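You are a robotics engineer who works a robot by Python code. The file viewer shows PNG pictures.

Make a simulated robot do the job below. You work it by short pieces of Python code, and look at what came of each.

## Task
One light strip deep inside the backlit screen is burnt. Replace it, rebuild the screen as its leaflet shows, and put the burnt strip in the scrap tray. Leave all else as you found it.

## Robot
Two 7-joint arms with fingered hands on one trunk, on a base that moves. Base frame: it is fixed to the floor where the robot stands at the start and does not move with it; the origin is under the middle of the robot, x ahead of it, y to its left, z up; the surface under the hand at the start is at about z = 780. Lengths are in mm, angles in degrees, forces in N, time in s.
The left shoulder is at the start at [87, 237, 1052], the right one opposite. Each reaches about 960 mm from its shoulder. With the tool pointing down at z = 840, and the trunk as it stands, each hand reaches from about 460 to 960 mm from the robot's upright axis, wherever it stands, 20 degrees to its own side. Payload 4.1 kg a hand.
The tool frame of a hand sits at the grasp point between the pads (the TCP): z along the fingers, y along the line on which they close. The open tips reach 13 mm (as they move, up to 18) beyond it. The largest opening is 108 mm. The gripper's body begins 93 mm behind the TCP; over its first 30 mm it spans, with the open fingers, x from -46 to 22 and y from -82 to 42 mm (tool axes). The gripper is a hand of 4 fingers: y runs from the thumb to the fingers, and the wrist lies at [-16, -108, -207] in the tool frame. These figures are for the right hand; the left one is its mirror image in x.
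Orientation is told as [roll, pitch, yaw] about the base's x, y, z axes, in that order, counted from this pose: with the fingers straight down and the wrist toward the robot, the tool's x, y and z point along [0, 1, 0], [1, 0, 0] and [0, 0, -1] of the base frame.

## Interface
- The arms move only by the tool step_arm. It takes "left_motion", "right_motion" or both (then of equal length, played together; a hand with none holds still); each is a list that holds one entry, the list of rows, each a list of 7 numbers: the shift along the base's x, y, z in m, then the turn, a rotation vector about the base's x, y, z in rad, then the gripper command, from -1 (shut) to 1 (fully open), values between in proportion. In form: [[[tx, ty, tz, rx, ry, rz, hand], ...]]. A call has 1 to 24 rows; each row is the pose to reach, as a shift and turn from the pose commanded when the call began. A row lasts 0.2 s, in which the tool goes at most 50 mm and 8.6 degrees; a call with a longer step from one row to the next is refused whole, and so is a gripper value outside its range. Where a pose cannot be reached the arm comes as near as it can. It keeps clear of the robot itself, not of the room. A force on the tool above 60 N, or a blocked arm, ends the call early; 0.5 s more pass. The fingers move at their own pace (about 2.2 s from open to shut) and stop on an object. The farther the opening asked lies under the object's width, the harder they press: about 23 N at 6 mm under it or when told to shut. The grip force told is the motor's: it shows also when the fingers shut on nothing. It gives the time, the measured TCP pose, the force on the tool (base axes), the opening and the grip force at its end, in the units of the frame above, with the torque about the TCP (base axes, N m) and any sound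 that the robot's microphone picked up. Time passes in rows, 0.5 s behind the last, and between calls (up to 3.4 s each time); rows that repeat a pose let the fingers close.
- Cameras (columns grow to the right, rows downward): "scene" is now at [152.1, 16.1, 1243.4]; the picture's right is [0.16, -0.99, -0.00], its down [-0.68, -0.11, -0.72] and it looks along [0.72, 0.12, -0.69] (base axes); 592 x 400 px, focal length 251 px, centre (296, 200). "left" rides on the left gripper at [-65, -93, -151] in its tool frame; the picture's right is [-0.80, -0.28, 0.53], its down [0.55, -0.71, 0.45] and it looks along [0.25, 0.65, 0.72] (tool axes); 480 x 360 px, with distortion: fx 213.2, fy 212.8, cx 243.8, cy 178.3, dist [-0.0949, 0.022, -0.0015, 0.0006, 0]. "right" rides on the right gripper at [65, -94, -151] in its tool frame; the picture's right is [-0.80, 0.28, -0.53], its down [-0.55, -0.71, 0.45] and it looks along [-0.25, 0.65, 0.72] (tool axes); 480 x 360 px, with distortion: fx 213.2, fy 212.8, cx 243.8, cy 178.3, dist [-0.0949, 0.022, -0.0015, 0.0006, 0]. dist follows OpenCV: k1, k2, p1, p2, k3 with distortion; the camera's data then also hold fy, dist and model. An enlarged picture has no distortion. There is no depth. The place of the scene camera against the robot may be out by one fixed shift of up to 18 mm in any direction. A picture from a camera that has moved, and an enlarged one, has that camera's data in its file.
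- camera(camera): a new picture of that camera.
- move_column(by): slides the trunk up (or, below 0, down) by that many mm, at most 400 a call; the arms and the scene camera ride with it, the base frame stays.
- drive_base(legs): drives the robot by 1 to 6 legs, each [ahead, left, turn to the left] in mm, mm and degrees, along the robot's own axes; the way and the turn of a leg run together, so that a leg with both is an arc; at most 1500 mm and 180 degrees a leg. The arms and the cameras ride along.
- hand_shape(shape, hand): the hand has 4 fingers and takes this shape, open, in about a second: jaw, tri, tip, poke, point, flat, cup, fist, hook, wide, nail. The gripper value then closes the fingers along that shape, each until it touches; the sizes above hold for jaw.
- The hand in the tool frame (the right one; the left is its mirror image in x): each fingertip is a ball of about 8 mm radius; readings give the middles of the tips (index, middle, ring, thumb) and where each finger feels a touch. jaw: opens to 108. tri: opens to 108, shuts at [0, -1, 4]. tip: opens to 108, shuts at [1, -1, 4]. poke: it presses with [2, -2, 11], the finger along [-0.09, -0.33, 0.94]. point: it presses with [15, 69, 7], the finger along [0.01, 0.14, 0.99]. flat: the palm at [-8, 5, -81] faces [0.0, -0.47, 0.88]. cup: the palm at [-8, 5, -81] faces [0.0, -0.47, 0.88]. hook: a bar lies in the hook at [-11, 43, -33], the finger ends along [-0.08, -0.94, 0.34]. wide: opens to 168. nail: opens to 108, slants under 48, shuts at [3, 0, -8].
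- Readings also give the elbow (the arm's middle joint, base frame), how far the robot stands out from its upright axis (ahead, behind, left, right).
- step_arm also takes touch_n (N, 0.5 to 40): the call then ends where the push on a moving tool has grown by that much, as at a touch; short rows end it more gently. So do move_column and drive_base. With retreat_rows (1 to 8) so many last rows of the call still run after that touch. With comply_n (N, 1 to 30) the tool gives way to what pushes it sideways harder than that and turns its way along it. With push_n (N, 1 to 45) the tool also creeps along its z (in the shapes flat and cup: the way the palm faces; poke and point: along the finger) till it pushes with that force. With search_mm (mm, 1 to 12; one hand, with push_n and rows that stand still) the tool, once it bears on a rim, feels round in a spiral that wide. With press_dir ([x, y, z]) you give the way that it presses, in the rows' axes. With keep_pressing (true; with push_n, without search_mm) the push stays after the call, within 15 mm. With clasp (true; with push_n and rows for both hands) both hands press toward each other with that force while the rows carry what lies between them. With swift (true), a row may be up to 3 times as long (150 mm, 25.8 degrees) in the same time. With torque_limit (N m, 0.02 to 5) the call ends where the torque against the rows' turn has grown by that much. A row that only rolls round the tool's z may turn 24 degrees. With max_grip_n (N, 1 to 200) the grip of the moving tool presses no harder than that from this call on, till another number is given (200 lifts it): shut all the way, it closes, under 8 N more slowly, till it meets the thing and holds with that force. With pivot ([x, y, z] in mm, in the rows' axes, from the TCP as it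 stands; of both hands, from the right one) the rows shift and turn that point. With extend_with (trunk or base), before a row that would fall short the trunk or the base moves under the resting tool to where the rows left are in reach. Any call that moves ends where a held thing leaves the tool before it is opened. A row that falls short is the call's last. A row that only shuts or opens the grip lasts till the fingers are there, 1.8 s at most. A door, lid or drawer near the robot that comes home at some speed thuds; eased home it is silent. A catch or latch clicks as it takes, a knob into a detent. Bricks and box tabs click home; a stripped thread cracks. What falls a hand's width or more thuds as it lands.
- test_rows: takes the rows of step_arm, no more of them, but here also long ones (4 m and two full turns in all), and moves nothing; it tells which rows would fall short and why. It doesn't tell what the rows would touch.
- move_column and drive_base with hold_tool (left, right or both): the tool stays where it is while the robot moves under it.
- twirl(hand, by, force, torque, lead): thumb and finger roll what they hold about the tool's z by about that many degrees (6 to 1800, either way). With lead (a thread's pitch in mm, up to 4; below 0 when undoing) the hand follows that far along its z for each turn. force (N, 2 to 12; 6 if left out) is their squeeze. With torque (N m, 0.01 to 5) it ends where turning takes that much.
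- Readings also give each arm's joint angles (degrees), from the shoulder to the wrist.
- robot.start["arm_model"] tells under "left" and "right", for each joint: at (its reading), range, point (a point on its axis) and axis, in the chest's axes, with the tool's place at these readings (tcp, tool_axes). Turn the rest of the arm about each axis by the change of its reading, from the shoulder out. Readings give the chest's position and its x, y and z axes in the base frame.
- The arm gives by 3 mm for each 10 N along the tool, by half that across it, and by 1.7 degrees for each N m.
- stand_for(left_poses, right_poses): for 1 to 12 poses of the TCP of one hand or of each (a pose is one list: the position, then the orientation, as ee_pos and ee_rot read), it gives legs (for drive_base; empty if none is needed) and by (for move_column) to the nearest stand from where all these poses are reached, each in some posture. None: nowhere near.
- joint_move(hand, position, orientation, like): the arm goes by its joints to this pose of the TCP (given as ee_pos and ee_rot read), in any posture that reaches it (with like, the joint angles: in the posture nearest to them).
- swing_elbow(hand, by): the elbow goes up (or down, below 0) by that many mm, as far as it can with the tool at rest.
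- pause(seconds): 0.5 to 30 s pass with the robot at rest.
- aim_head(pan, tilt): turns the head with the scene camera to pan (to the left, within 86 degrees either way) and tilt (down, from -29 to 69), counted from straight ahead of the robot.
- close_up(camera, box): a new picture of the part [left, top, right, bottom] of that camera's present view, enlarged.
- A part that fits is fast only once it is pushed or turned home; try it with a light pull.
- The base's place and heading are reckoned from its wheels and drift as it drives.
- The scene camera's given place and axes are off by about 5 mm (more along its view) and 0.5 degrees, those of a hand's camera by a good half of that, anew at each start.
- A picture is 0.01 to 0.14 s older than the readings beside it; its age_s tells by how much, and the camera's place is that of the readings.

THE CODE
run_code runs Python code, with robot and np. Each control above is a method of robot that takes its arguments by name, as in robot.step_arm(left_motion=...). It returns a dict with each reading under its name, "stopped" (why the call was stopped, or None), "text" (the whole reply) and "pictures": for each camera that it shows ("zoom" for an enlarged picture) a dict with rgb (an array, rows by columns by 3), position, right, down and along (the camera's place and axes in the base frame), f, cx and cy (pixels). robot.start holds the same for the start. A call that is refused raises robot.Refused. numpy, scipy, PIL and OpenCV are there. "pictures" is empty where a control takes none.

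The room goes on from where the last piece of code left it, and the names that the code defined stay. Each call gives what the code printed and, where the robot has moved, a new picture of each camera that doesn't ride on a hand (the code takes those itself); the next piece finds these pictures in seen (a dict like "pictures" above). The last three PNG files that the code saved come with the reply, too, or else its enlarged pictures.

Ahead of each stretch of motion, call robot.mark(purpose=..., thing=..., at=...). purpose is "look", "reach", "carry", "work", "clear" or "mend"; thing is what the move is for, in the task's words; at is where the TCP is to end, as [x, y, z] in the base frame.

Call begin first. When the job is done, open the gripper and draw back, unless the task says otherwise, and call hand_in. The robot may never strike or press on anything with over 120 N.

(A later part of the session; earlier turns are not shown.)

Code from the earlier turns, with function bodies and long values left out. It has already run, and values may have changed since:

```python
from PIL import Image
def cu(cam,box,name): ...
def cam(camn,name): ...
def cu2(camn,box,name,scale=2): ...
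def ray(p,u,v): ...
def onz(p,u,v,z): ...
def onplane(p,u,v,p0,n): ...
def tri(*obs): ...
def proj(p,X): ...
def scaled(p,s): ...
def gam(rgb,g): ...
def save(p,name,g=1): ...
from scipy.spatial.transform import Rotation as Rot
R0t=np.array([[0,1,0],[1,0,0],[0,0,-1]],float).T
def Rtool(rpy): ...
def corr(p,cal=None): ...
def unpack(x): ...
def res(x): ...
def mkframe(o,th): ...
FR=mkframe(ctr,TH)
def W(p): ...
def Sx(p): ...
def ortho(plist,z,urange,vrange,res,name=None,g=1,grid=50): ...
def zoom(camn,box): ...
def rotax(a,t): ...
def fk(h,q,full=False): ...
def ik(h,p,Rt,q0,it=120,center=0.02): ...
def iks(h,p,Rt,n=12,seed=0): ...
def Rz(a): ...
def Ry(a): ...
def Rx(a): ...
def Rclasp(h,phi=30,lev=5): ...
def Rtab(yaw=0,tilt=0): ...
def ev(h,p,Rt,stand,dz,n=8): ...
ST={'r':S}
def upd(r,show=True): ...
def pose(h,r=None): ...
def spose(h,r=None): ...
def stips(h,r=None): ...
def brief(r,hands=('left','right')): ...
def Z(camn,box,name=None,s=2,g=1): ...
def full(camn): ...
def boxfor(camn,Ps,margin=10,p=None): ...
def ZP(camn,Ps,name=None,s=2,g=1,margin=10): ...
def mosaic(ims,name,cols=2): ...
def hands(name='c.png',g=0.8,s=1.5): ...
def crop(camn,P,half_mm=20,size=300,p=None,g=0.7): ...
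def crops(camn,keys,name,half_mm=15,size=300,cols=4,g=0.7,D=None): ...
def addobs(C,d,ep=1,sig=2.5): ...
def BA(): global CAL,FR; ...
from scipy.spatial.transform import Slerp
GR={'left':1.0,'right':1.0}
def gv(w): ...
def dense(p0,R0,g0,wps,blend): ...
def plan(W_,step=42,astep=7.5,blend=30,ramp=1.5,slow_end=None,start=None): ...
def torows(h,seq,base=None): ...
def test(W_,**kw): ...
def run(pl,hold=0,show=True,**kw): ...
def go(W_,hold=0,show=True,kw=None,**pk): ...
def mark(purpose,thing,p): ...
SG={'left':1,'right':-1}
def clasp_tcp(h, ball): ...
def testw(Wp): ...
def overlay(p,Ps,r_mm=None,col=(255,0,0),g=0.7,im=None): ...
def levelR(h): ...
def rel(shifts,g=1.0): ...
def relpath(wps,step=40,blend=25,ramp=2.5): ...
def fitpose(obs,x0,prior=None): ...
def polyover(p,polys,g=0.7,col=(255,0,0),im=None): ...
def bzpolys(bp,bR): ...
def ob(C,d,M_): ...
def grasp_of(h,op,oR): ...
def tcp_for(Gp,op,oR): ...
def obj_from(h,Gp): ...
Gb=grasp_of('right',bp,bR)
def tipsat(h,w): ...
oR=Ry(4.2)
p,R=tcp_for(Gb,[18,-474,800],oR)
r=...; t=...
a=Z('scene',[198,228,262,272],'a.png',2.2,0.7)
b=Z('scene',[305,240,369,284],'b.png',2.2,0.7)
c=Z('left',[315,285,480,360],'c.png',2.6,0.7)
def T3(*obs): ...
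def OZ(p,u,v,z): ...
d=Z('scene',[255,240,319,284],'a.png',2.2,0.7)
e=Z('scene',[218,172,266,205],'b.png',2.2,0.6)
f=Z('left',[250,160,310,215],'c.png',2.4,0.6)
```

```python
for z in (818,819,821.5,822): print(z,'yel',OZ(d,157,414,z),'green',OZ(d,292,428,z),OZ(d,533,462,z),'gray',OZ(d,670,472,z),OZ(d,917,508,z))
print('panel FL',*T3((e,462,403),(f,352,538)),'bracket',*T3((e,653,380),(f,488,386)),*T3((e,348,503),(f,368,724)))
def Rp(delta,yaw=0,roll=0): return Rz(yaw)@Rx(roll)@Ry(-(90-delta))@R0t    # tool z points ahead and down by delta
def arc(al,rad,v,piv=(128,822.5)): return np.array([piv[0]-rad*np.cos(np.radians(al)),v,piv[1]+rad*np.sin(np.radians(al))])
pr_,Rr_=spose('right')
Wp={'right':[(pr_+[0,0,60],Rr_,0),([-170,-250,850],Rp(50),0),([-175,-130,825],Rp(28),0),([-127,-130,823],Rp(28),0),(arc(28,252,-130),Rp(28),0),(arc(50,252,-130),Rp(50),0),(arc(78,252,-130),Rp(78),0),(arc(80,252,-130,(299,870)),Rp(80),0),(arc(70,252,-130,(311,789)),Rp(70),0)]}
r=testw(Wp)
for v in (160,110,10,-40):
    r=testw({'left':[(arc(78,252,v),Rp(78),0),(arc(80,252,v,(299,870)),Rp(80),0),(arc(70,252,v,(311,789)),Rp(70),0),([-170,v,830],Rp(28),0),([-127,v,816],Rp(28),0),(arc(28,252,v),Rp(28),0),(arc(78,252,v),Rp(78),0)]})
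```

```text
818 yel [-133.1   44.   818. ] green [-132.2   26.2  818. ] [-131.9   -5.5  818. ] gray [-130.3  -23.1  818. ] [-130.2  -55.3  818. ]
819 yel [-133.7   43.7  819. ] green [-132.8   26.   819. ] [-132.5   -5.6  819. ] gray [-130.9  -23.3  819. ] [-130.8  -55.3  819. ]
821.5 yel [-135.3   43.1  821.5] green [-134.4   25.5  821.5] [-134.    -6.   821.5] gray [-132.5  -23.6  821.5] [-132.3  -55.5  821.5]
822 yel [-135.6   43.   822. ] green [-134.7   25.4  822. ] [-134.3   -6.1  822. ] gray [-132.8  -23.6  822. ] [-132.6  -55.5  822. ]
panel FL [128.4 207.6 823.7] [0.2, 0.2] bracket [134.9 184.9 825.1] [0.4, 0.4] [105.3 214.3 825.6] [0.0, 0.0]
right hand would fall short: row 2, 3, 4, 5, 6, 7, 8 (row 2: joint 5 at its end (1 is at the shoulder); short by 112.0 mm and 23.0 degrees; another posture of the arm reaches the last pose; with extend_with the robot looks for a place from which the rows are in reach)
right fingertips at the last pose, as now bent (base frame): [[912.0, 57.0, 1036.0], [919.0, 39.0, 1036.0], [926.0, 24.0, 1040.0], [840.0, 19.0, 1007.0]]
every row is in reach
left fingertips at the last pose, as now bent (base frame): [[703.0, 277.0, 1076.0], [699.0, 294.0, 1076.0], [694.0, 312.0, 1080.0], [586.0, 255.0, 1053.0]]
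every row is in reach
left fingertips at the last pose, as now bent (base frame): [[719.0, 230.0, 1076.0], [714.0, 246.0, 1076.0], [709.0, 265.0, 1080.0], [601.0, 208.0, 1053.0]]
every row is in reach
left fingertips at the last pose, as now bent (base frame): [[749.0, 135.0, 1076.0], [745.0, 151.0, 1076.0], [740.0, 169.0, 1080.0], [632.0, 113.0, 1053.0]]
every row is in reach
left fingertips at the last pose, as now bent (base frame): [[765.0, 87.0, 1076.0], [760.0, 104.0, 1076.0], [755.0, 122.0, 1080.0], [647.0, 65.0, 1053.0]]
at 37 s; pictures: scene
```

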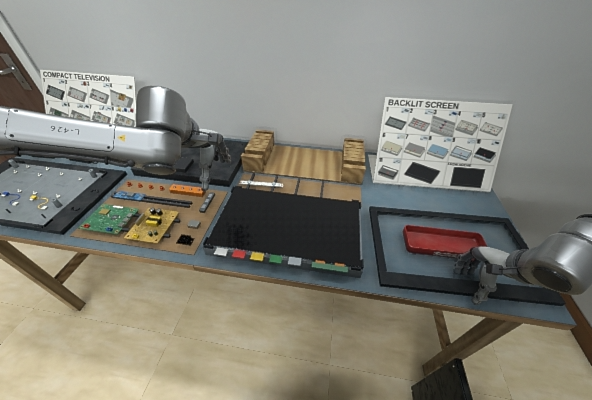

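```python
def chest(r=None):
    r=r or ST['r'];Rc=np.array(r['chest axes'],float).T;U,_,Vt=np.linalg.svd(Rc);return np.array(r['chest position'],float),U@Vt
def toC(p,R):
    c,Rc=chest();return Rc.T@(W(p)-c),Rc.T@FR['R']@R
def fromC(p,R=None):
    c,Rc=chest();return Sx(c+np.array(p)@Rc.T) if R is None else (Sx(c+Rc@p),FR['R'].T@Rc@R)
for h in SG:
    p,R=fromC(*fk(h,ST['r'][h+'_joint angles']));print(h,p,spose(h)[0])
np.set_printoptions(precision=0,suppress=True)
for tgt in [([-175,-130,825],Rp(28)),([-200,-170,900],Rp(40))]:
    print(tgt[0])
    for q,mg,el in iks('right',*toC(*tgt),n=30): print(q,round(mg),fromC(el))
q0=ik('right',*toC(pr_+[-20,30,110],Rr_),ST['r']['right_joint angles'],center=0)[0];print(q0)
```

```text
left [  7.1 190.2 980. ] [  9.7 191.4 977.1]
right [-106.5 -475.4  804.1] [-104.4 -474.7  802.2]
[-175, -130, 825]
[ -2.  18. -62. 102. -96. -63. 100.] 41 [-556. -443.  820.]
[ -21.    5.  -46.  125.   86.   36. -105.] 19 [-678. -360.  828.]
[  -5.   18.  -60.  126.   95.   60. -105.] 18 [-578. -446.  821.]
[-37. -14. -38. 122.  53.  12. -83.] 9 [-739. -223.  876.]
[-39. -19. -38. 119.  30.  12. -63.] 4 [-740. -194.  891.]
[-200, -170, 900]
[-27.  -0. -45. 125. -78. -34.  58.] 19 [-712. -319.  841.]
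[-16.  11. -53. 126. -77. -50.  64.] 18 [-652. -396.  823.]
[ -4.  20. -63. 127. -73. -67.  71.] 17 [-570. -459.  825.]
[-42. -17. -39. 125. -72. -12.  40.] 6 [-756. -199.  897.]
[  52.   88.  -60.  119. -113.   56. -126.]
at 37 s; pictures: none, as the robot has not moved
```

```python
HP=np.array([[0,0,12],[25,78,0],[-51,78,0],[0,-70,5],[65,-94,-151],[-16,-108,-207],[-46,42,-93],[-46,-82,-93]],float)
def simjm(h,qa,qb,n=11):
    for s in np.linspace(0,1,n):
        q=np.array(qa)*(1-s)+np.array(qb)*s;p,R,ax,ps=fk(h,q,True);p,R=fromC(p,R);P=p+(HP*[1 if h=='right' else -1,1,1])@R.T
        print(p,'z',np.round(R[:,2],1).tolist(),'lowest',P[np.argmin(P[:,2])],'elbow',fromC(ps[3]))
for tgt in [([-230,-200,900],Rp(35)),([-200,-250,950],Rp(60))]:
    sols=iks('right',*toC(*tgt),n=30)
    for q,mg,el in sols:
        if q[5]<-45 and mg>10: print('to',q);simjm('right',q0,q);break
```

```text
to [-13.  25. -59. 128. -85. -58.  80.]
[-124. -445.  912.] z [-0.1, 0.1, -1.0] lowest [ -48. -496.  898.] elbow [-412. -710. 1227.]
[-145. -345.  882.] z [-0.2, 0.5, -0.9] lowest [ -84. -399.  838.] elbow [-397. -705. 1181.]
[-170. -258.  880.] z [-0.2, 0.8, -0.5] lowest [-132. -299.  805.] elbow [-391. -696. 1131.]
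[-189. -194.  897.] z [-0.0, 1.0, -0.1] lowest [-182. -205.  805.] elbow [-395. -684. 1080.]
[-199. -154.  922.] z [0.2, 0.9, 0.2] lowest [-222. -126.  836.] elbow [-409. -668. 1029.]
[-200. -137.  944.] z [0.5, 0.7, 0.5] lowest [-177. -108.  871.] elbow [-432. -648.  981.]
[-198. -138.  954.] z [0.8, 0.4, 0.4] lowest [-265. -303.  888.] elbow [-463. -624.  938.]
[-198. -149.  951.] z [1.0, 0.1, 0.2] lowest [-315. -263.  855.] elbow [-501. -595.  901.]
[-202. -165.  938.] z [1.0, -0.0, -0.1] lowest [-363. -212.  849.] elbow [-544. -562.  872.]
[-213. -181.  920.] z [0.9, -0.1, -0.4] lowest [-233. -219.  864.] elbow [-589. -525.  852.]
[-230. -200.  900.] z [0.8, -0.0, -0.6] lowest [-266. -200.  840.] elbow [-635. -484.  841.]
at 37 s; pictures: none, as the robot has not moved
```

```python
pa=np.array([-130,-440,985.]);Ra=Rp(85)
q0=ik('right',*toC(pa,Ra),ST['r']['right_joint angles'],center=0)[0];print(q0)
tgt=([-220,-170,905],Rp(28))
qb=ik('right',*toC(*tgt),[-5,25,-62,120,-88,-62,85],center=0.005);print(qb[:4])
simjm('right',q0,qb[0])
r=testw({'left':[(arc(72,280,125),Rp(72),0)],'right':[(pa,Ra,0)]})
```

```text
[  54.   95.  -54.  131. -122.   58. -116.]
(array([ -7.,  23., -63., 121., -92., -63.,  86.]), np.float64(1.3406493525361332e-13), np.float64(2.869954426752869e-13), np.float64(22.725519696126753))
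[-130. -440.  985.] z [0.1, -0.0, -1.0] lowest [-129. -440.  973.] elbow [-446. -716. 1267.]
[-147. -343.  948.] z [-0.0, 0.5, -0.9] lowest [ -78. -399.  919.] elbow [-419. -713. 1221.]
[-171. -260.  940.] z [-0.1, 0.8, -0.6] lowest [-121. -302.  873.] elbow [-402. -706. 1170.]
[-189. -197.  951.] z [-0.0, 1.0, -0.1] lowest [-170. -209.  861.] elbow [-396. -695. 1116.]
[-198. -158.  970.] z [0.2, 0.9, 0.3] lowest [-212. -130.  882.] elbow [-400. -679. 1060.]
[-198. -141.  985.] z [0.4, 0.7, 0.5] lowest [-276. -166.  909.] elbow [-415. -658. 1006.]
[-194. -139.  988.] z [0.7, 0.4, 0.5] lowest [-249. -303.  912.] elbow [-438. -631.  956.]
[-191. -145.  977.] z [0.9, 0.1, 0.3] lowest [-295. -258.  866.] elbow [-470. -600.  913.]
[-194. -153.  957.] z [1.0, -0.0, 0.0] lowest [-342. -201.  848.] elbow [-508. -563.  876.]
[-204. -162.  931.] z [1.0, -0.1, -0.3] lowest [-378. -145.  861.] elbow [-551. -522.  849.]
[-220. -170.  905.] z [0.9, -0.0, -0.5] lowest [-248. -170.  841.] elbow [-594. -477.  832.]
every row is in reach
left fingertips at the last pose, as now bent (base frame): [[680.0, 233.0, 1102.0], [676.0, 250.0, 1103.0], [670.0, 268.0, 1106.0], [566.0, 212.0, 1067.0]]
right fingertips at the last pose, as now bent (base frame): [[671.0, -346.0, 984.0], [677.0, -364.0, 984.0], [685.0, -379.0, 988.0], [594.0, -386.0, 977.0]]
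at 37 s; pictures: scene
```

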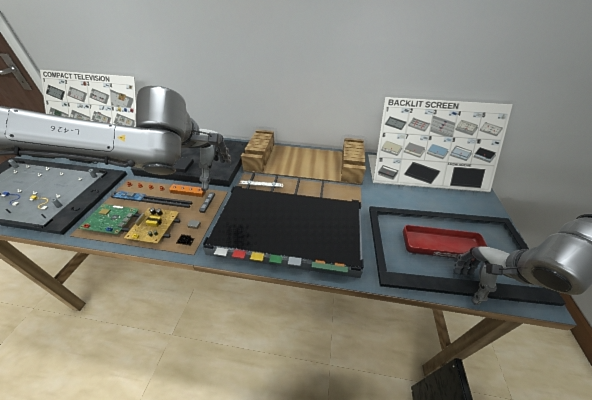

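```python
np.set_printoptions(precision=1,suppress=True)
pl_,Rl_=spose('left');pr_,Rr_=spose('right')
mark("clear","bezel of the screen",pa)
r=go({'left':[(pl_+[5,-10,30],Rl_,1),(arc(72,285,125),Rp(72),1)],'right':[(pr_+[0,0,50],Rr_,gv(75)),(pa,Ra,1)]},blend=20)
mark("reach","panel of the screen",tgt[0])
for h in SG:
    r=upd(robot.hand_shape(shape='tri',hand=h),False);GR[h]=1.0
def rpy(R): return [float(x) for x in Rot.from_matrix(FR['R']@R@R0t.T).as_euler('xyz',degrees=True)]
r=upd(robot.joint_move(hand='right',position=[float(x) for x in W(tgt[0])],orientation=rpy(tgt[1]),like=[float(x) for x in qb[0]]))
print(r['left_fingertips'],r['right_fingertips'])
l,rr=hands()
```

```text
t 38.4 stopped: None
  left S [  39.5  124.7 1090.7] F [-0.7  0.2  0.1] T [0.01, 0.01, 0.01] open 105.5 grip 0.1 q [84, 77, -86, 129, 36, -64, 90]
  right S [-129.9 -440.3  981.6] F [-0.5  0.1  0.8] T [-0.0, -0.01, -0.02] open 102.8 grip 0.0 q [55, 96, -56, 132, -122, 57, -115]
   left joints allow a turn about the tool's z of [50.0, -90.0]
   right joints allow a turn about the tool's z of [320.0, -30.0]
   err left [-0.5 -0.3 -2.9] [-0.29, 0.2, -0.15]
   err right [ 0.1 -0.3 -3.4] [-0.1, -0.3, 0.23]
Traceback (most recent call last):
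  File "code46", line 10, in <module>
    r=upd(robot.joint_move(hand='right',position=[float(x) for x in W(tgt[0])],orientation=rpy(tgt[1]),like=[float(x) for x in qb[0]]))
          ~~~~~~~~~~~~~~~~^^^^^^^^^^^^^^^^^^^^^^^^^^^^^^^^^^^^^^^^^^^^^^^^^^^^^^^^^^^^^^^^^^^^^^^^^^^^^^^^^^^^^^^^^^^^^^^^^^^^^^^^^^^^
Refused: it found no way there; nothing moved
at 40 s; pictures: scene
```

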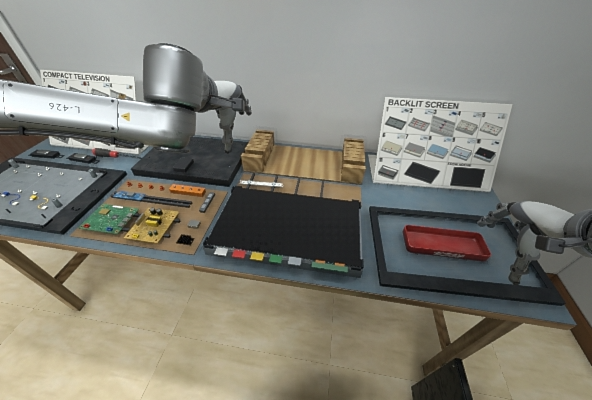

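```python
print(ST['r']['left_fingertips'],ST['r']['right_fingertips'])
for u,v,z,dl in [(-220,-58,905,28),(-170,-98,825,28),(-170,-98,825,22),(-150,-98,825,22)]:
    print(u,v,z,dl);r=testw({'left':[([-100,0,950],Rp(60),0),([u,v,z],Rp(dl),0)]})
def oris(p,R): return [float(x) for x in W(p)]+rpy(R)
r=robot.stand_for(right_poses=[oris([-160,-130,825],Rp(22)),oris([-127,-130,825],Rp(22))]);print(r['text'])
```

```text
[[-8.7, 61.0, 3.8], [9.3, 60.9, 4.4], [26.8, -6.7, -59.8], [6.4, -61.2, 2.2]] [[9.2, 60.8, 3.1], [-9.0, 61.4, 4.1], [-27.1, -7.6, -57.0], [-7.2, -60.3, 2.5]]
-220 -58 905 28
every row is in reach
left fingertips at the last pose, as now bent (base frame): [[463.0, -30.0, 959.0], [458.0, -12.0, 959.0], [368.0, -23.0, 928.0], [403.0, -32.0, 852.0]]
-170 -98 825 28
every row is in reach
left fingertips at the last pose, as now bent (base frame): [[523.0, -52.0, 879.0], [518.0, -35.0, 879.0], [428.0, -45.0, 848.0], [462.0, -55.0, 772.0]]
-170 -98 825 22
every row is in reach
left fingertips at the last pose, as now bent (base frame): [[518.0, -54.0, 882.0], [512.0, -37.0, 882.0], [426.0, -46.0, 842.0], [468.0, -53.0, 769.0]]
-150 -98 825 22
every row is in reach
left fingertips at the last pose, as now bent (base frame): [[537.0, -48.0, 882.0], [531.0, -31.0, 882.0], [445.0, -40.0, 842.0], [487.0, -47.0, 769.0]]
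legs: []
by: 0.0
at 40 s; pictures: scene
```

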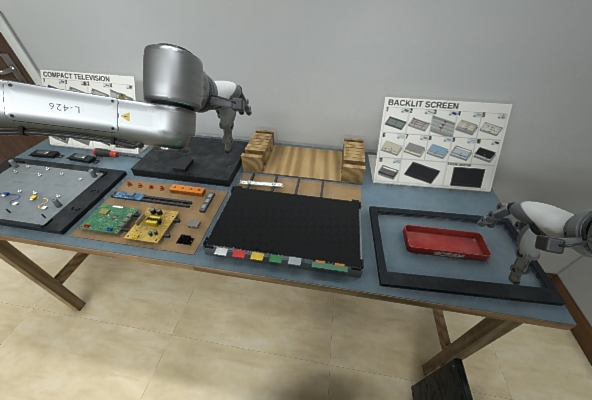

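```python
def jpath(h,qa,qb,n):
    out=[]
    for s in np.linspace(0,1,n+1)[1:]:
        p,R=fromC(*fk(h,np.array(qa)*(1-s)+np.array(qb)*s));U,_,Vt=np.linalg.svd(R);out.append((p,U@Vt,0.))
    return out
qa=np.array(ST['r']['right_joint angles'])
seq=jpath('right',qa,qb[0],14)
rest=[([-175,-130,825],Rp(22),0),([-127,-130,823],Rp(22),0),(arc(28,252,-130),Rp(28),0),(arc(50,252,-130),Rp(50),0),(arc(78,252,-130),Rp(78),0),(arc(80,252,-130,(299,870)),Rp(80),0),(arc(70,252,-130,(311,789)),Rp(70),0)]
r=testw({'right':seq+rest})
```

```text
right hand would fall short: row 8, 9, 10, 11, 12, 13, 14, 15, 16, 17 (row 8: the arm would meet the robot's body; short by 2.0 mm and 118.0 degrees; another posture of the arm reaches the last pose; with extend_with the robot looks for a place from which the rows are in reach)
right fingertips at the last pose, as now bent (base frame): [[929.0, 63.0, 1045.0], [936.0, 47.0, 1045.0], [859.0, 3.0, 1078.0], [825.0, 13.0, 1005.0]]
at 40 s; pictures: scene
```

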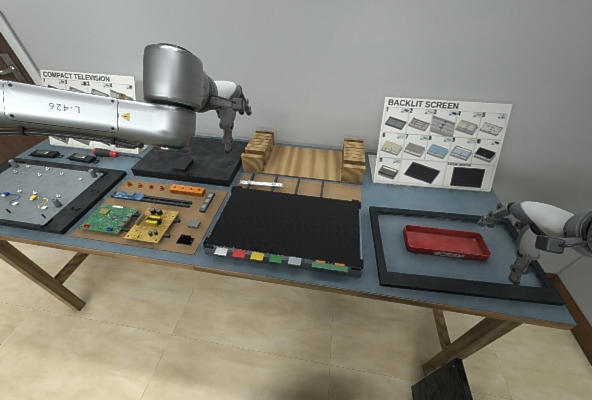

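```python
cands=[([-150,-200,980],Rp(40)),([-120,-250,985],Rp(45)),([-100,-200,985],Rp(60)),([-60,-250,985],Rp(45))]
done=False
for tg in cands:
    sols=[s for s in iks('right',*toC(*tg),n=20) if s[0][5]<-35 and s[1]>10]
    for q,mg,el in sols[:3]:
        try:
            r=upd(robot.joint_move(hand='right',position=[float(x) for x in W(tg[0])],orientation=rpy(tg[1]),like=[float(x) for x in q]));done=True
            print('ok',tg[0],q);break
        except robot.Refused as ex: print(tg[0],q,ex)
    if done: break
```

```text
t 44.2 stopped: None
  left S [  39.9  126.9 1090.7] F [ 0.2 -0.4  0.3] T [0.0, 0.01, 0.02] open 104.9 grip 0.1 q [84, 77, -85, 129, 36, -64, 90]
  right S [ -60.2 -249.6  985. ] F [-0.  -0.1  0.4] T [0.01, -0.03, -0.02] open 104.3 grip 0.2 q [48, 52, -83, 136, -30, -94, 98]
ok [-60, -250, 985] [  8.6  13.4 -35.1 132.5 -35.6 -66.7  40.2]
at 44 s; pictures: scene
```

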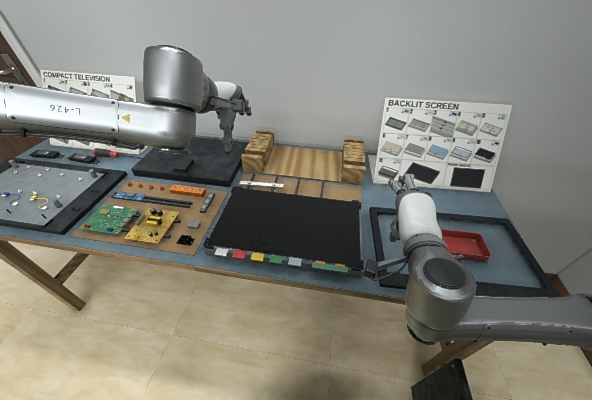

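```python
Wp={'right':[([-170,-150,880],Rp(28),gv(40)),([-160,-130,827],Rp(22),gv(24))]}
r=testw({'right':Wp['right']+rest[1:]})
mark("reach","panel of the screen",[-126.6,-130,825])
r=go(Wp,blend=25,hold=1)
print(r['right_fingertips'],stips('right'))
l,rr=hands()
t=stips('right')
a=ZP('right',[t[0],t[3],[-133,-100,824]],None,2.2,margin=50);Image.fromarray(overlay(a,t[[0,1,3]],8)).save('a.png')
b=ZP('scene',[t[0],t[3],[-133,-100,824]],None,2,margin=30);Image.fromarray(overlay(b,t[[0,1,3]],8)).save('b.png')
```

```text
every row is in reach
right fingertips at the last pose, as now bent (base frame): [[928.0, 63.0, 1043.0], [935.0, 45.0, 1043.0], [857.0, 1.0, 1079.0], [824.0, 11.0, 1003.0]]
t 46.9 stopped: None
  right S [-159.2 -130.   827.5] F [-0.4  1.   0.3] T [0.01, -0.0, 0.0] open 22.7 grip 0.1 q [25, 25, -91, 98, -79, -96, 106]
   right joints allow a turn about the tool's z of [100.0, -240.0]
   err right [0.8 0.  0.5] [-0.07, -0.1, 0.16]
[[9.6, 20.0, 4.5], [-10.3, 19.7, 4.5], [-27.3, -6.8, -60.3], [-0.8, -20.1, 3.3]] [[-147.6 -120.3  844.4]
 [-147.6 -140.2  844.1]
 [-217.6 -157.4  843.7]
 [-163.6 -130.8  807.6]]
at 47 s; pictures: scene, c.png, a.png, b.png
```

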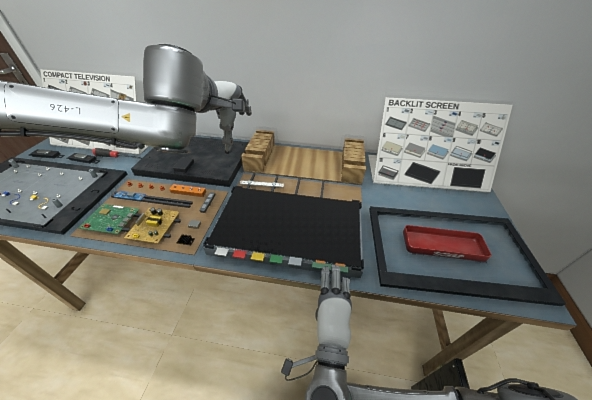

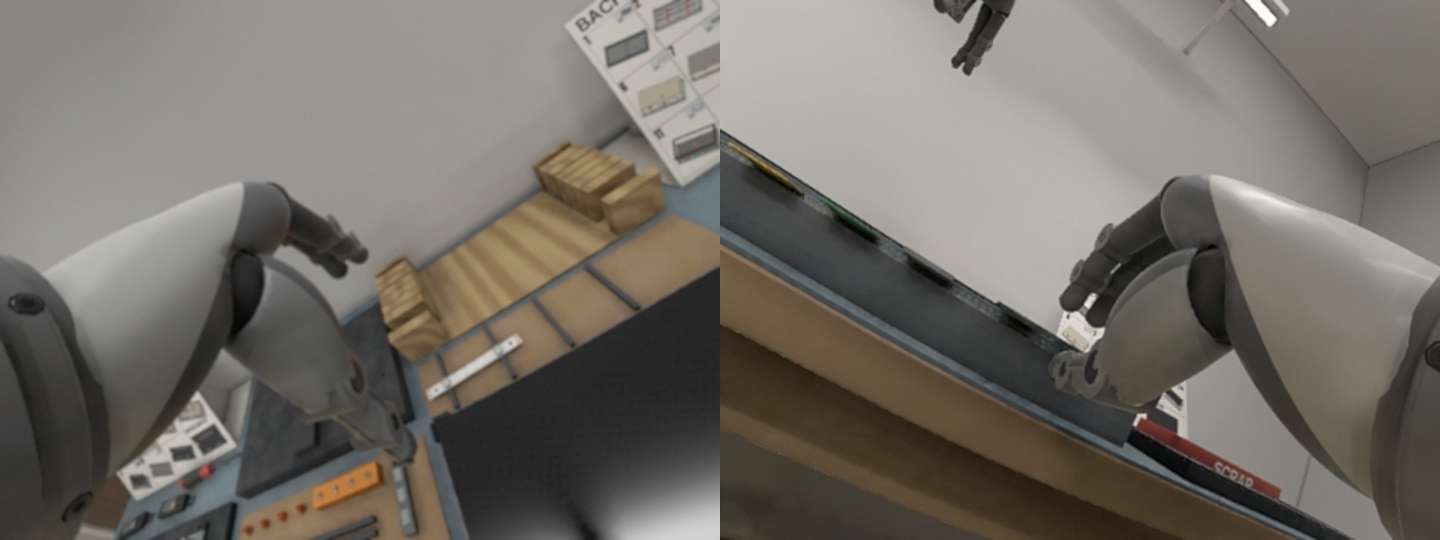

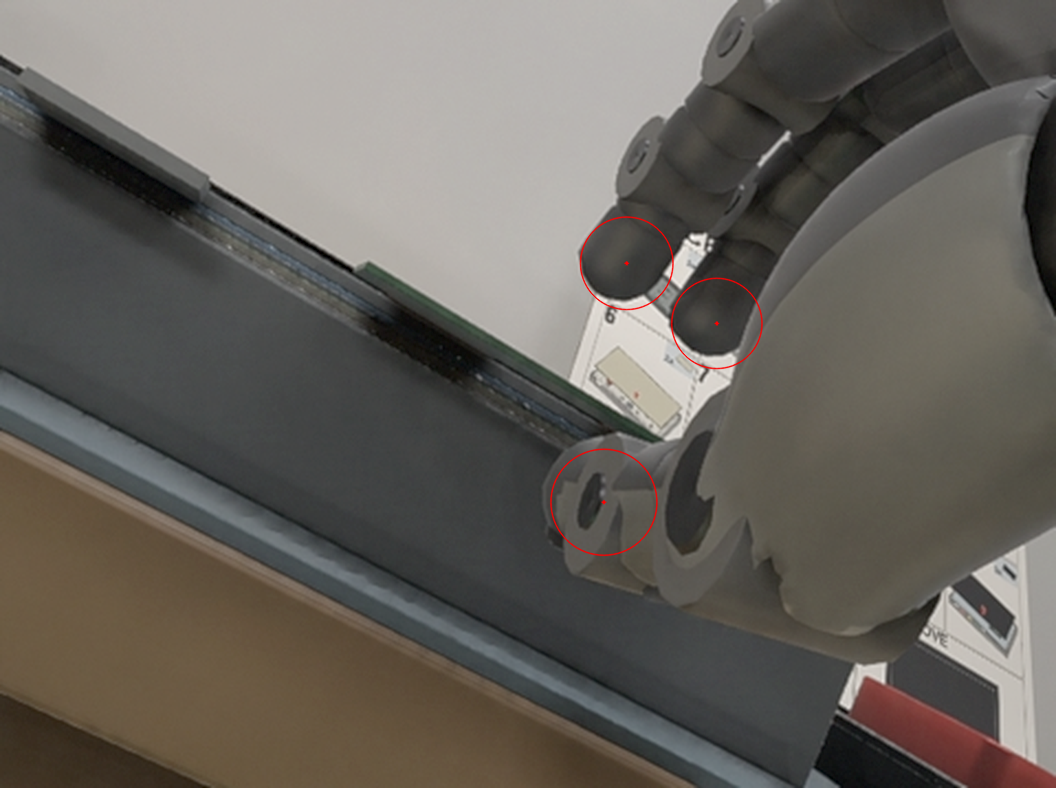

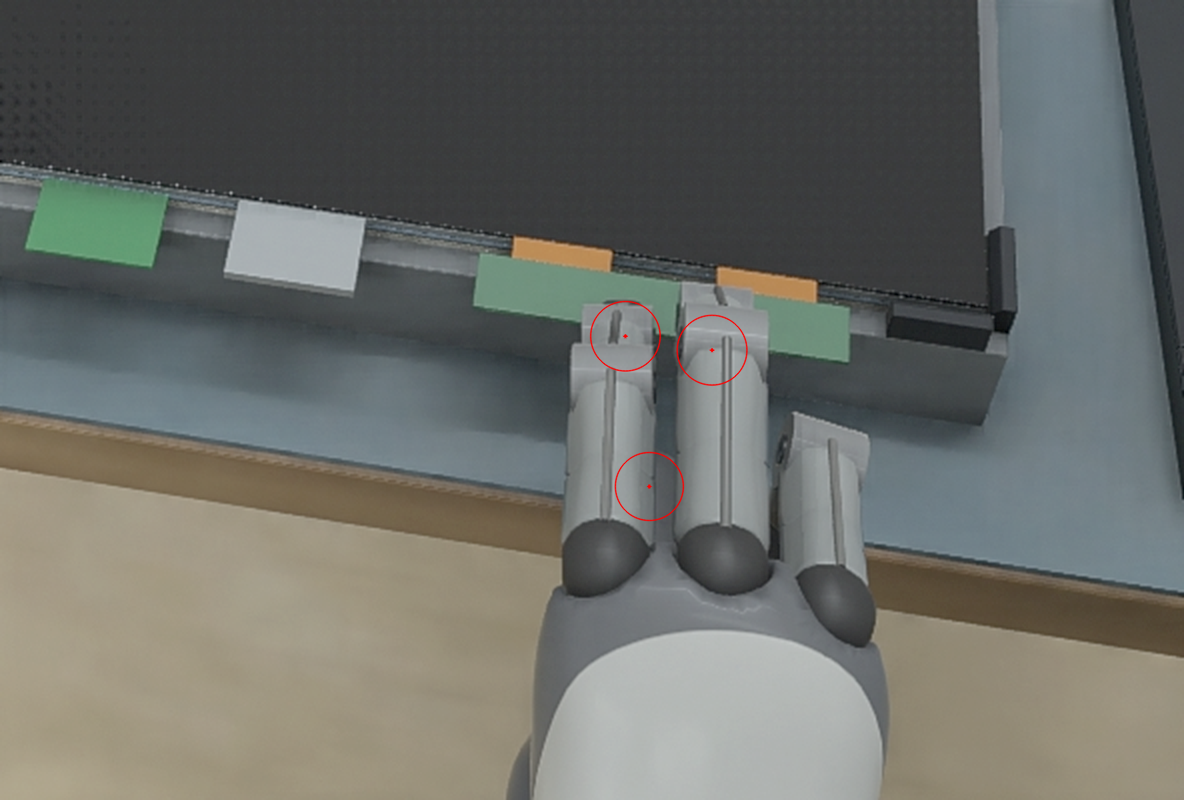

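```python
print(T3((a,366,262),(b,473,308)),T3((a,209,177),(b,353,290)),T3((a,25,67),(b,224,273)))
gp=np.array([-127.0,-130,825.0])
r=go({'right':[(gp,Rp(22),gv(22))]},step=12,ramp=1.5,kw=dict(touch_n=4))
print(stips('right'))
if not r['stopped']:
    r=run({'right':[(gp,Rp(22),-1.0)]},hold=3)
    print(r['right_fingertips'],stips('right'))
t=stips('right')
a=ZP('right',[t[0],t[3],[-133,-100,824]],None,2.2,margin=50);Image.fromarray(overlay(a,t[[0,1,3]],8)).save('a.png')
```

```text
(array([-133.2,  -84.5,  823.3]), [0.3, 0.3]) (array([-132.4,  -55.4,  822. ]), [0.1, 0.1]) (array([-133. ,  -23.7,  821.8]), [0.1, 0.1])
t 48.7 stopped: None
  right S [-127.3 -130.1  824.7] F [ 0.  -0.6  0.3] T [-0.01, -0.03, 0.02] open 22.3 grip 0.0 q [28, 25, -90, 96, -77, -94, 109]
   right joints allow a turn about the tool's z of [100.0, -220.0]
   err right [-0.3 -0.1 -0.3] [-0.07, -0.1, 0.16]
[[-116.3 -119.8  840.3]
 [-116.6 -139.5  841. ]
 [-185.7 -157.5  840.9]
 [-131.7 -130.9  804.8]]
t 50.0 stopped: None
  right S [-127.5 -131.2  825.2] F [-0.  -0.1  1.8] T [-0.01, -0.03, -0.03] open 0.0 grip 15.6 q [28, 25, -90, 96, -77, -94, 109]
   left_mean force [0.14, -0.1, 0.08]
   right_mean force [-0.23, -0.17, 0.19]
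   right_touch [[8.9, 0.9, 7.1], [-9.8, 1.8, 7.4], None, [1.2, -4.1, -0.7]]
   right joints allow a turn about the tool's z of [100.0, -220.0]
   err right [-0.5 -1.2  0.2] [-0.07, -0.2, -0.14]
[[9.7, 7.5, 4.2], [-9.6, 6.4, 5.2], [-27.3, -6.8, -60.3], [1.0, -10.3, 2.9]] [[-120.8 -121.5  830.6]
 [-120.3 -140.8  829.2]
 [-186.1 -158.3  841.3]
 [-128.6 -130.2  814.6]]
at 50 s; pictures: scene, a.png
```

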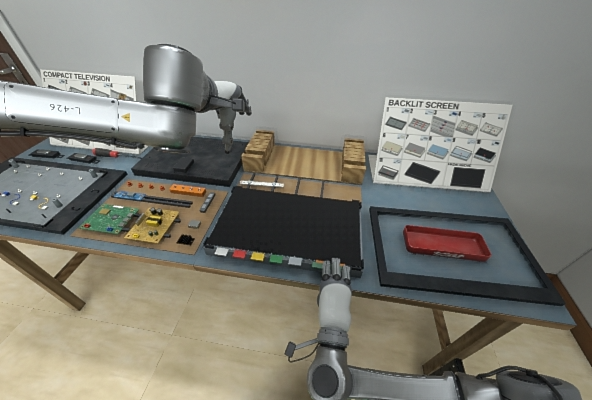

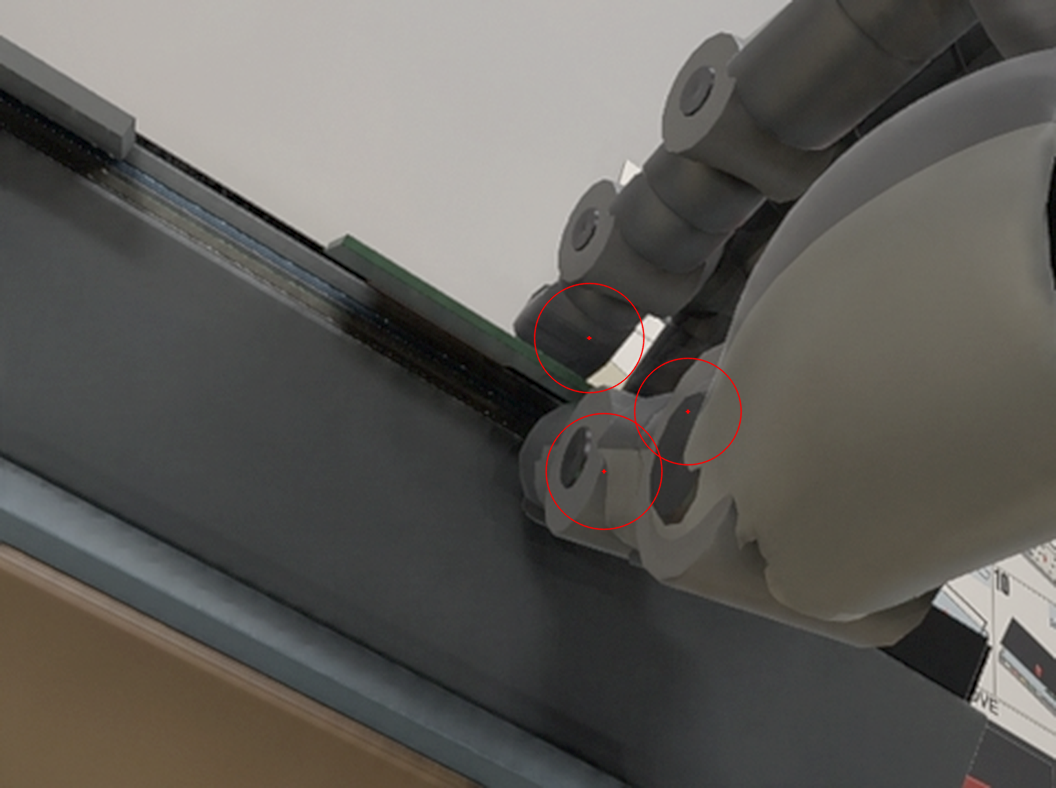

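```python
MID=np.array([0,-1.5,3.7])   # middle of the pinch in the tool frame
def arcpose(al,dl,rad,v,piv):
    R=Rp(dl);return arc(al,rad,v,piv)-R@MID,R
def ease(n):
    s=np.arange(1,n+1)/n;return s*s*(3-2*s)
def ramp(n,k=0.3):
    s=np.arange(1,n+1)/n;v=1/(1-k)
    return np.where(s<k,v*s*s/(2*k),np.where(s>1-k,1-v*(1-s)**2/(2*k),v*(s-k/2)))
p_,R_=spose('right');m=p_+R_@MID;piv=(128.4,m[2]);rad=piv[0]-m[0];vv=m[1];print(m,rad)
seq=[(*arcpose(22*s,22,rad,vv,piv),-1.0) for s in ramp(9)]
mark("work","panel of the screen",seq[-1][0])
r=run({'right':seq},hold=3)
print(r['right_fingertips'])
t=stips('right')
a=ZP('right',[t[0],t[3]],None,2.2,margin=60);Image.fromarray(overlay(a,t[[0,1,3]],8)).save('a.png')
b=Z('scene',[188,150,380,290],'b.png',2.2,0.7)
```

```text
[-124.6 -131.2  822.4] 253.0396046885342
t 52.9 stopped: None
  right S [-109.2 -130.2  919.5] F [-0.8  0.1 -1.6] T [-0.03, -0.0, 0.01] open 0.0 grip 22.9 q [33, 27, -85, 110, -71, -93, 96]
   left_mean force [-0.01, -0.07, 0.06]
   right_mean force [0.12, -0.21, -1.39]
   right_touch [[6.2, -0.5, 5.3], [-8.8, 0.0, 2.9], None, [0.7, -1.2, 3.4]]
   right joints allow a turn about the tool's z of [90.0, -200.0]
   err right [-0.2  1.  -0.5] [-0.31, 0.5, -0.1]
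[[6.0, 4.9, 5.0], [-8.8, 5.0, 2.5], [-26.7, -3.8, -70.6], [1.4, -6.8, 2.7]]
at 53 s; pictures: scene, a.png, b.png
```

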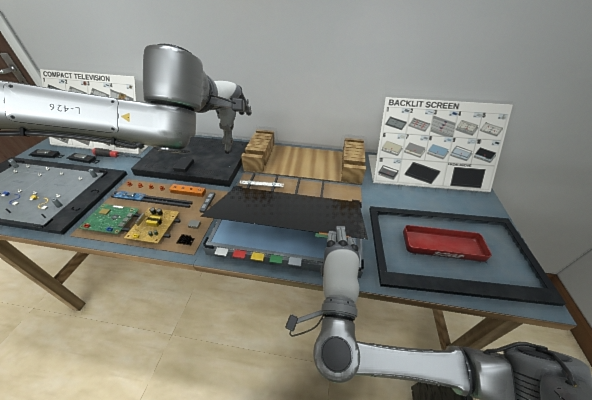

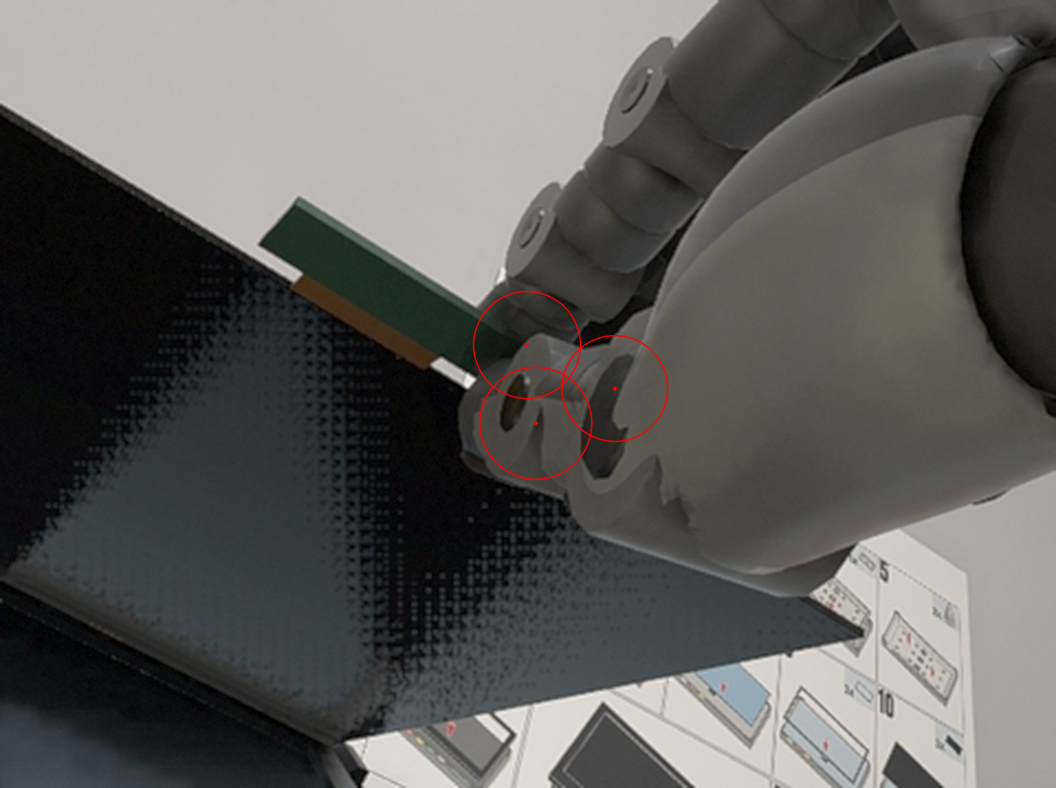

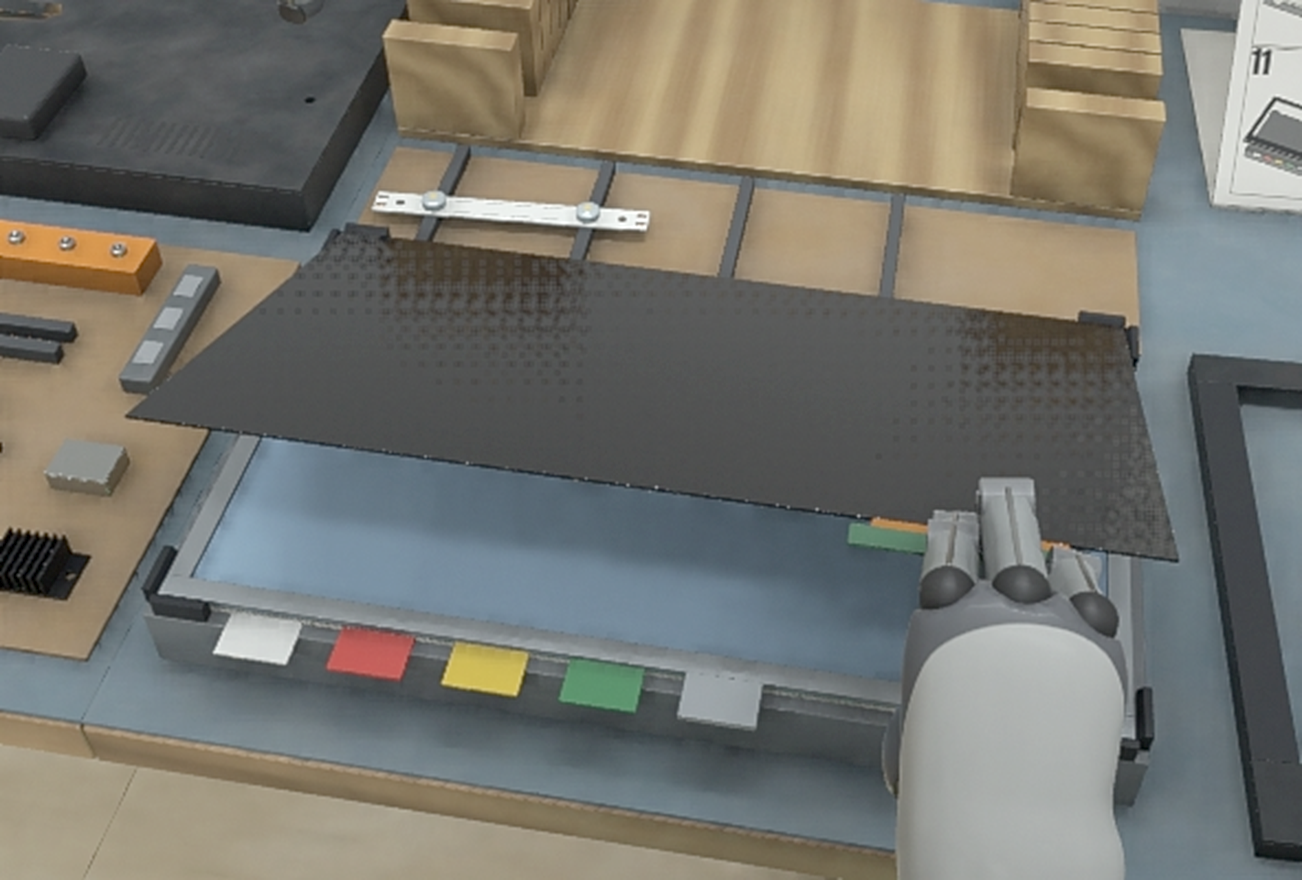

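```python
def intool(h,P):
    p,R=spose(h);return (np.array(P)-p)@R
X,e=T3((a,299,197),(b,848,543));print(X,e,intool('right',X))
seq=[(*arcpose(22+50*s,22+50*s,rad,vv,piv),-1.0) for s in ramp(14)]
pl_,Rl_=spose('left');lt=arcpose(72,72,275,125,piv)
seql=[(pl_+(lt[0]-pl_)*s,lt[1],gv(104+(45-104)*s)) for s in ramp(14)]
mark("work","panel of the screen",seq[-1][0])
r=run({'right':seq,'left':seql},hold=2)
print(r['right_fingertips'])
l,rr=hands()
b=Z('scene',[150,60,400,260],'b.png',2.2,0.7)
```

```text
[-112.3  -83.4  920.9] [0.3, 0.3] [46.8  0.3 -3.5]
t 57.3 stopped: None
  right S [  51.1 -130.8 1066.7] F [ 0.9 -0.2 -2. ] T [-0.01, -0.04, 0.03] open 0.0 grip 23.1 q [57, 20, -44, 113, 9, -104, 61]
  left S [  44.1  123.  1089.9] F [-0.1 -0.2 -0.6] T [-0.0, 0.03, 0.0] open 43.9 grip 0.1 q [84, 76, -85, 128, 35, -65, 90]
   left_mean force [-0.09, 0.19, -0.05]
   right_mean force [0.13, 0.76, -2.4]
   right_touch [[5.6, 0.1, 4.7], [-11.0, -0.5, 2.5], None, [1.2, -1.2, 2.3]]
   left joints allow a turn about the tool's z of [50.0, -90.0]
   right joints allow a turn about the tool's z of [20.0, -250.0]
   err right [ 0.6  0.4 -0.4] [0.19, -0.3, -0.2]
   err left [ 0.4 -2.   1.9] [0.09, -0.2, -0.03]
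[[6.0, 4.9, 3.6], [-11.0, 5.0, 2.1], [-26.7, -3.8, -70.6], [1.4, -6.8, 2.7]]
at 57 s; pictures: scene, c.png, b.png
```

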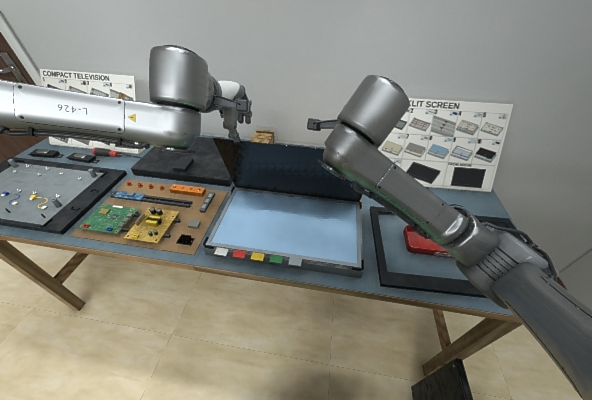

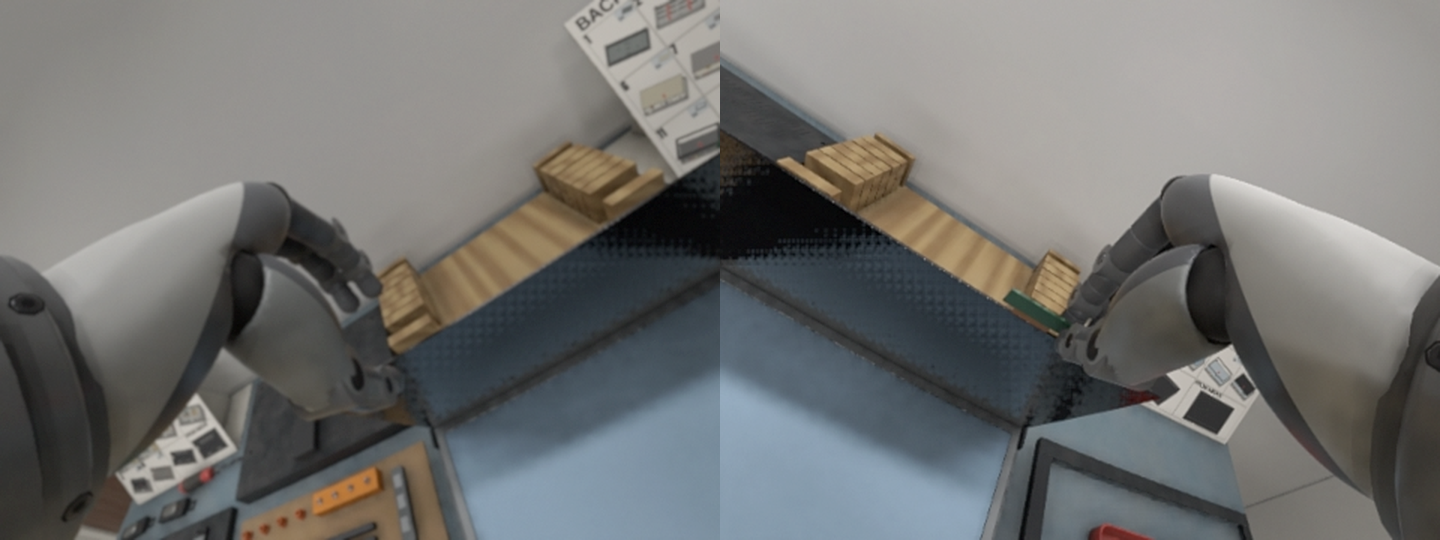

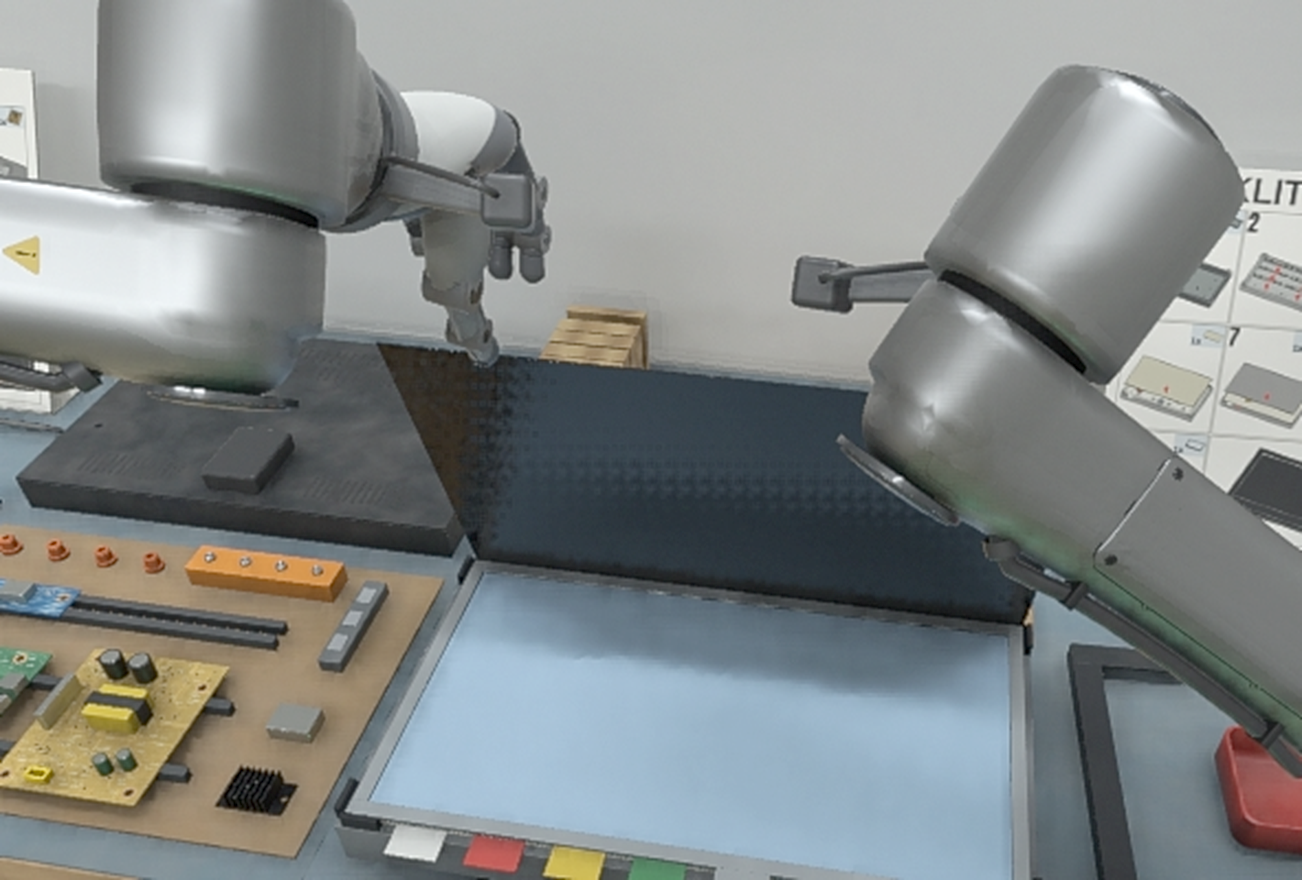

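```python
SH={'TL':np.array([-240.5,207.5,0]),'TR':np.array([-240.5,-207.5,0]),'BL':np.array([0,207.5,0.]),'BR':np.array([0,-207.5,0.])}
def tabpts(v,w=16): return {'tabL':np.array([-261.5,v+w,0]),'tabR':np.array([-261.5,v-w,0])}
PM={**SH,**tabpts(-129.5,45)}
op,oR=np.array([128.4,0,822.4]),Ry(72)
Dd={k:op+oR@v for k,v in PM.items()}
CS=crops('scene',['TL','BL','BR'],'a.png',D=Dd,half_mm=12,g=0.6);CL=crops('left',['TL','BL','TR','BR'],'b.png',D=Dd,half_mm=12,g=0.6);CR=crops('right',['tabL','TR','BR','TL'],'c.png',D=Dd,half_mm=12,g=0.6)
```

```text
at 57 s; pictures: a.png, b.png, c.png
```

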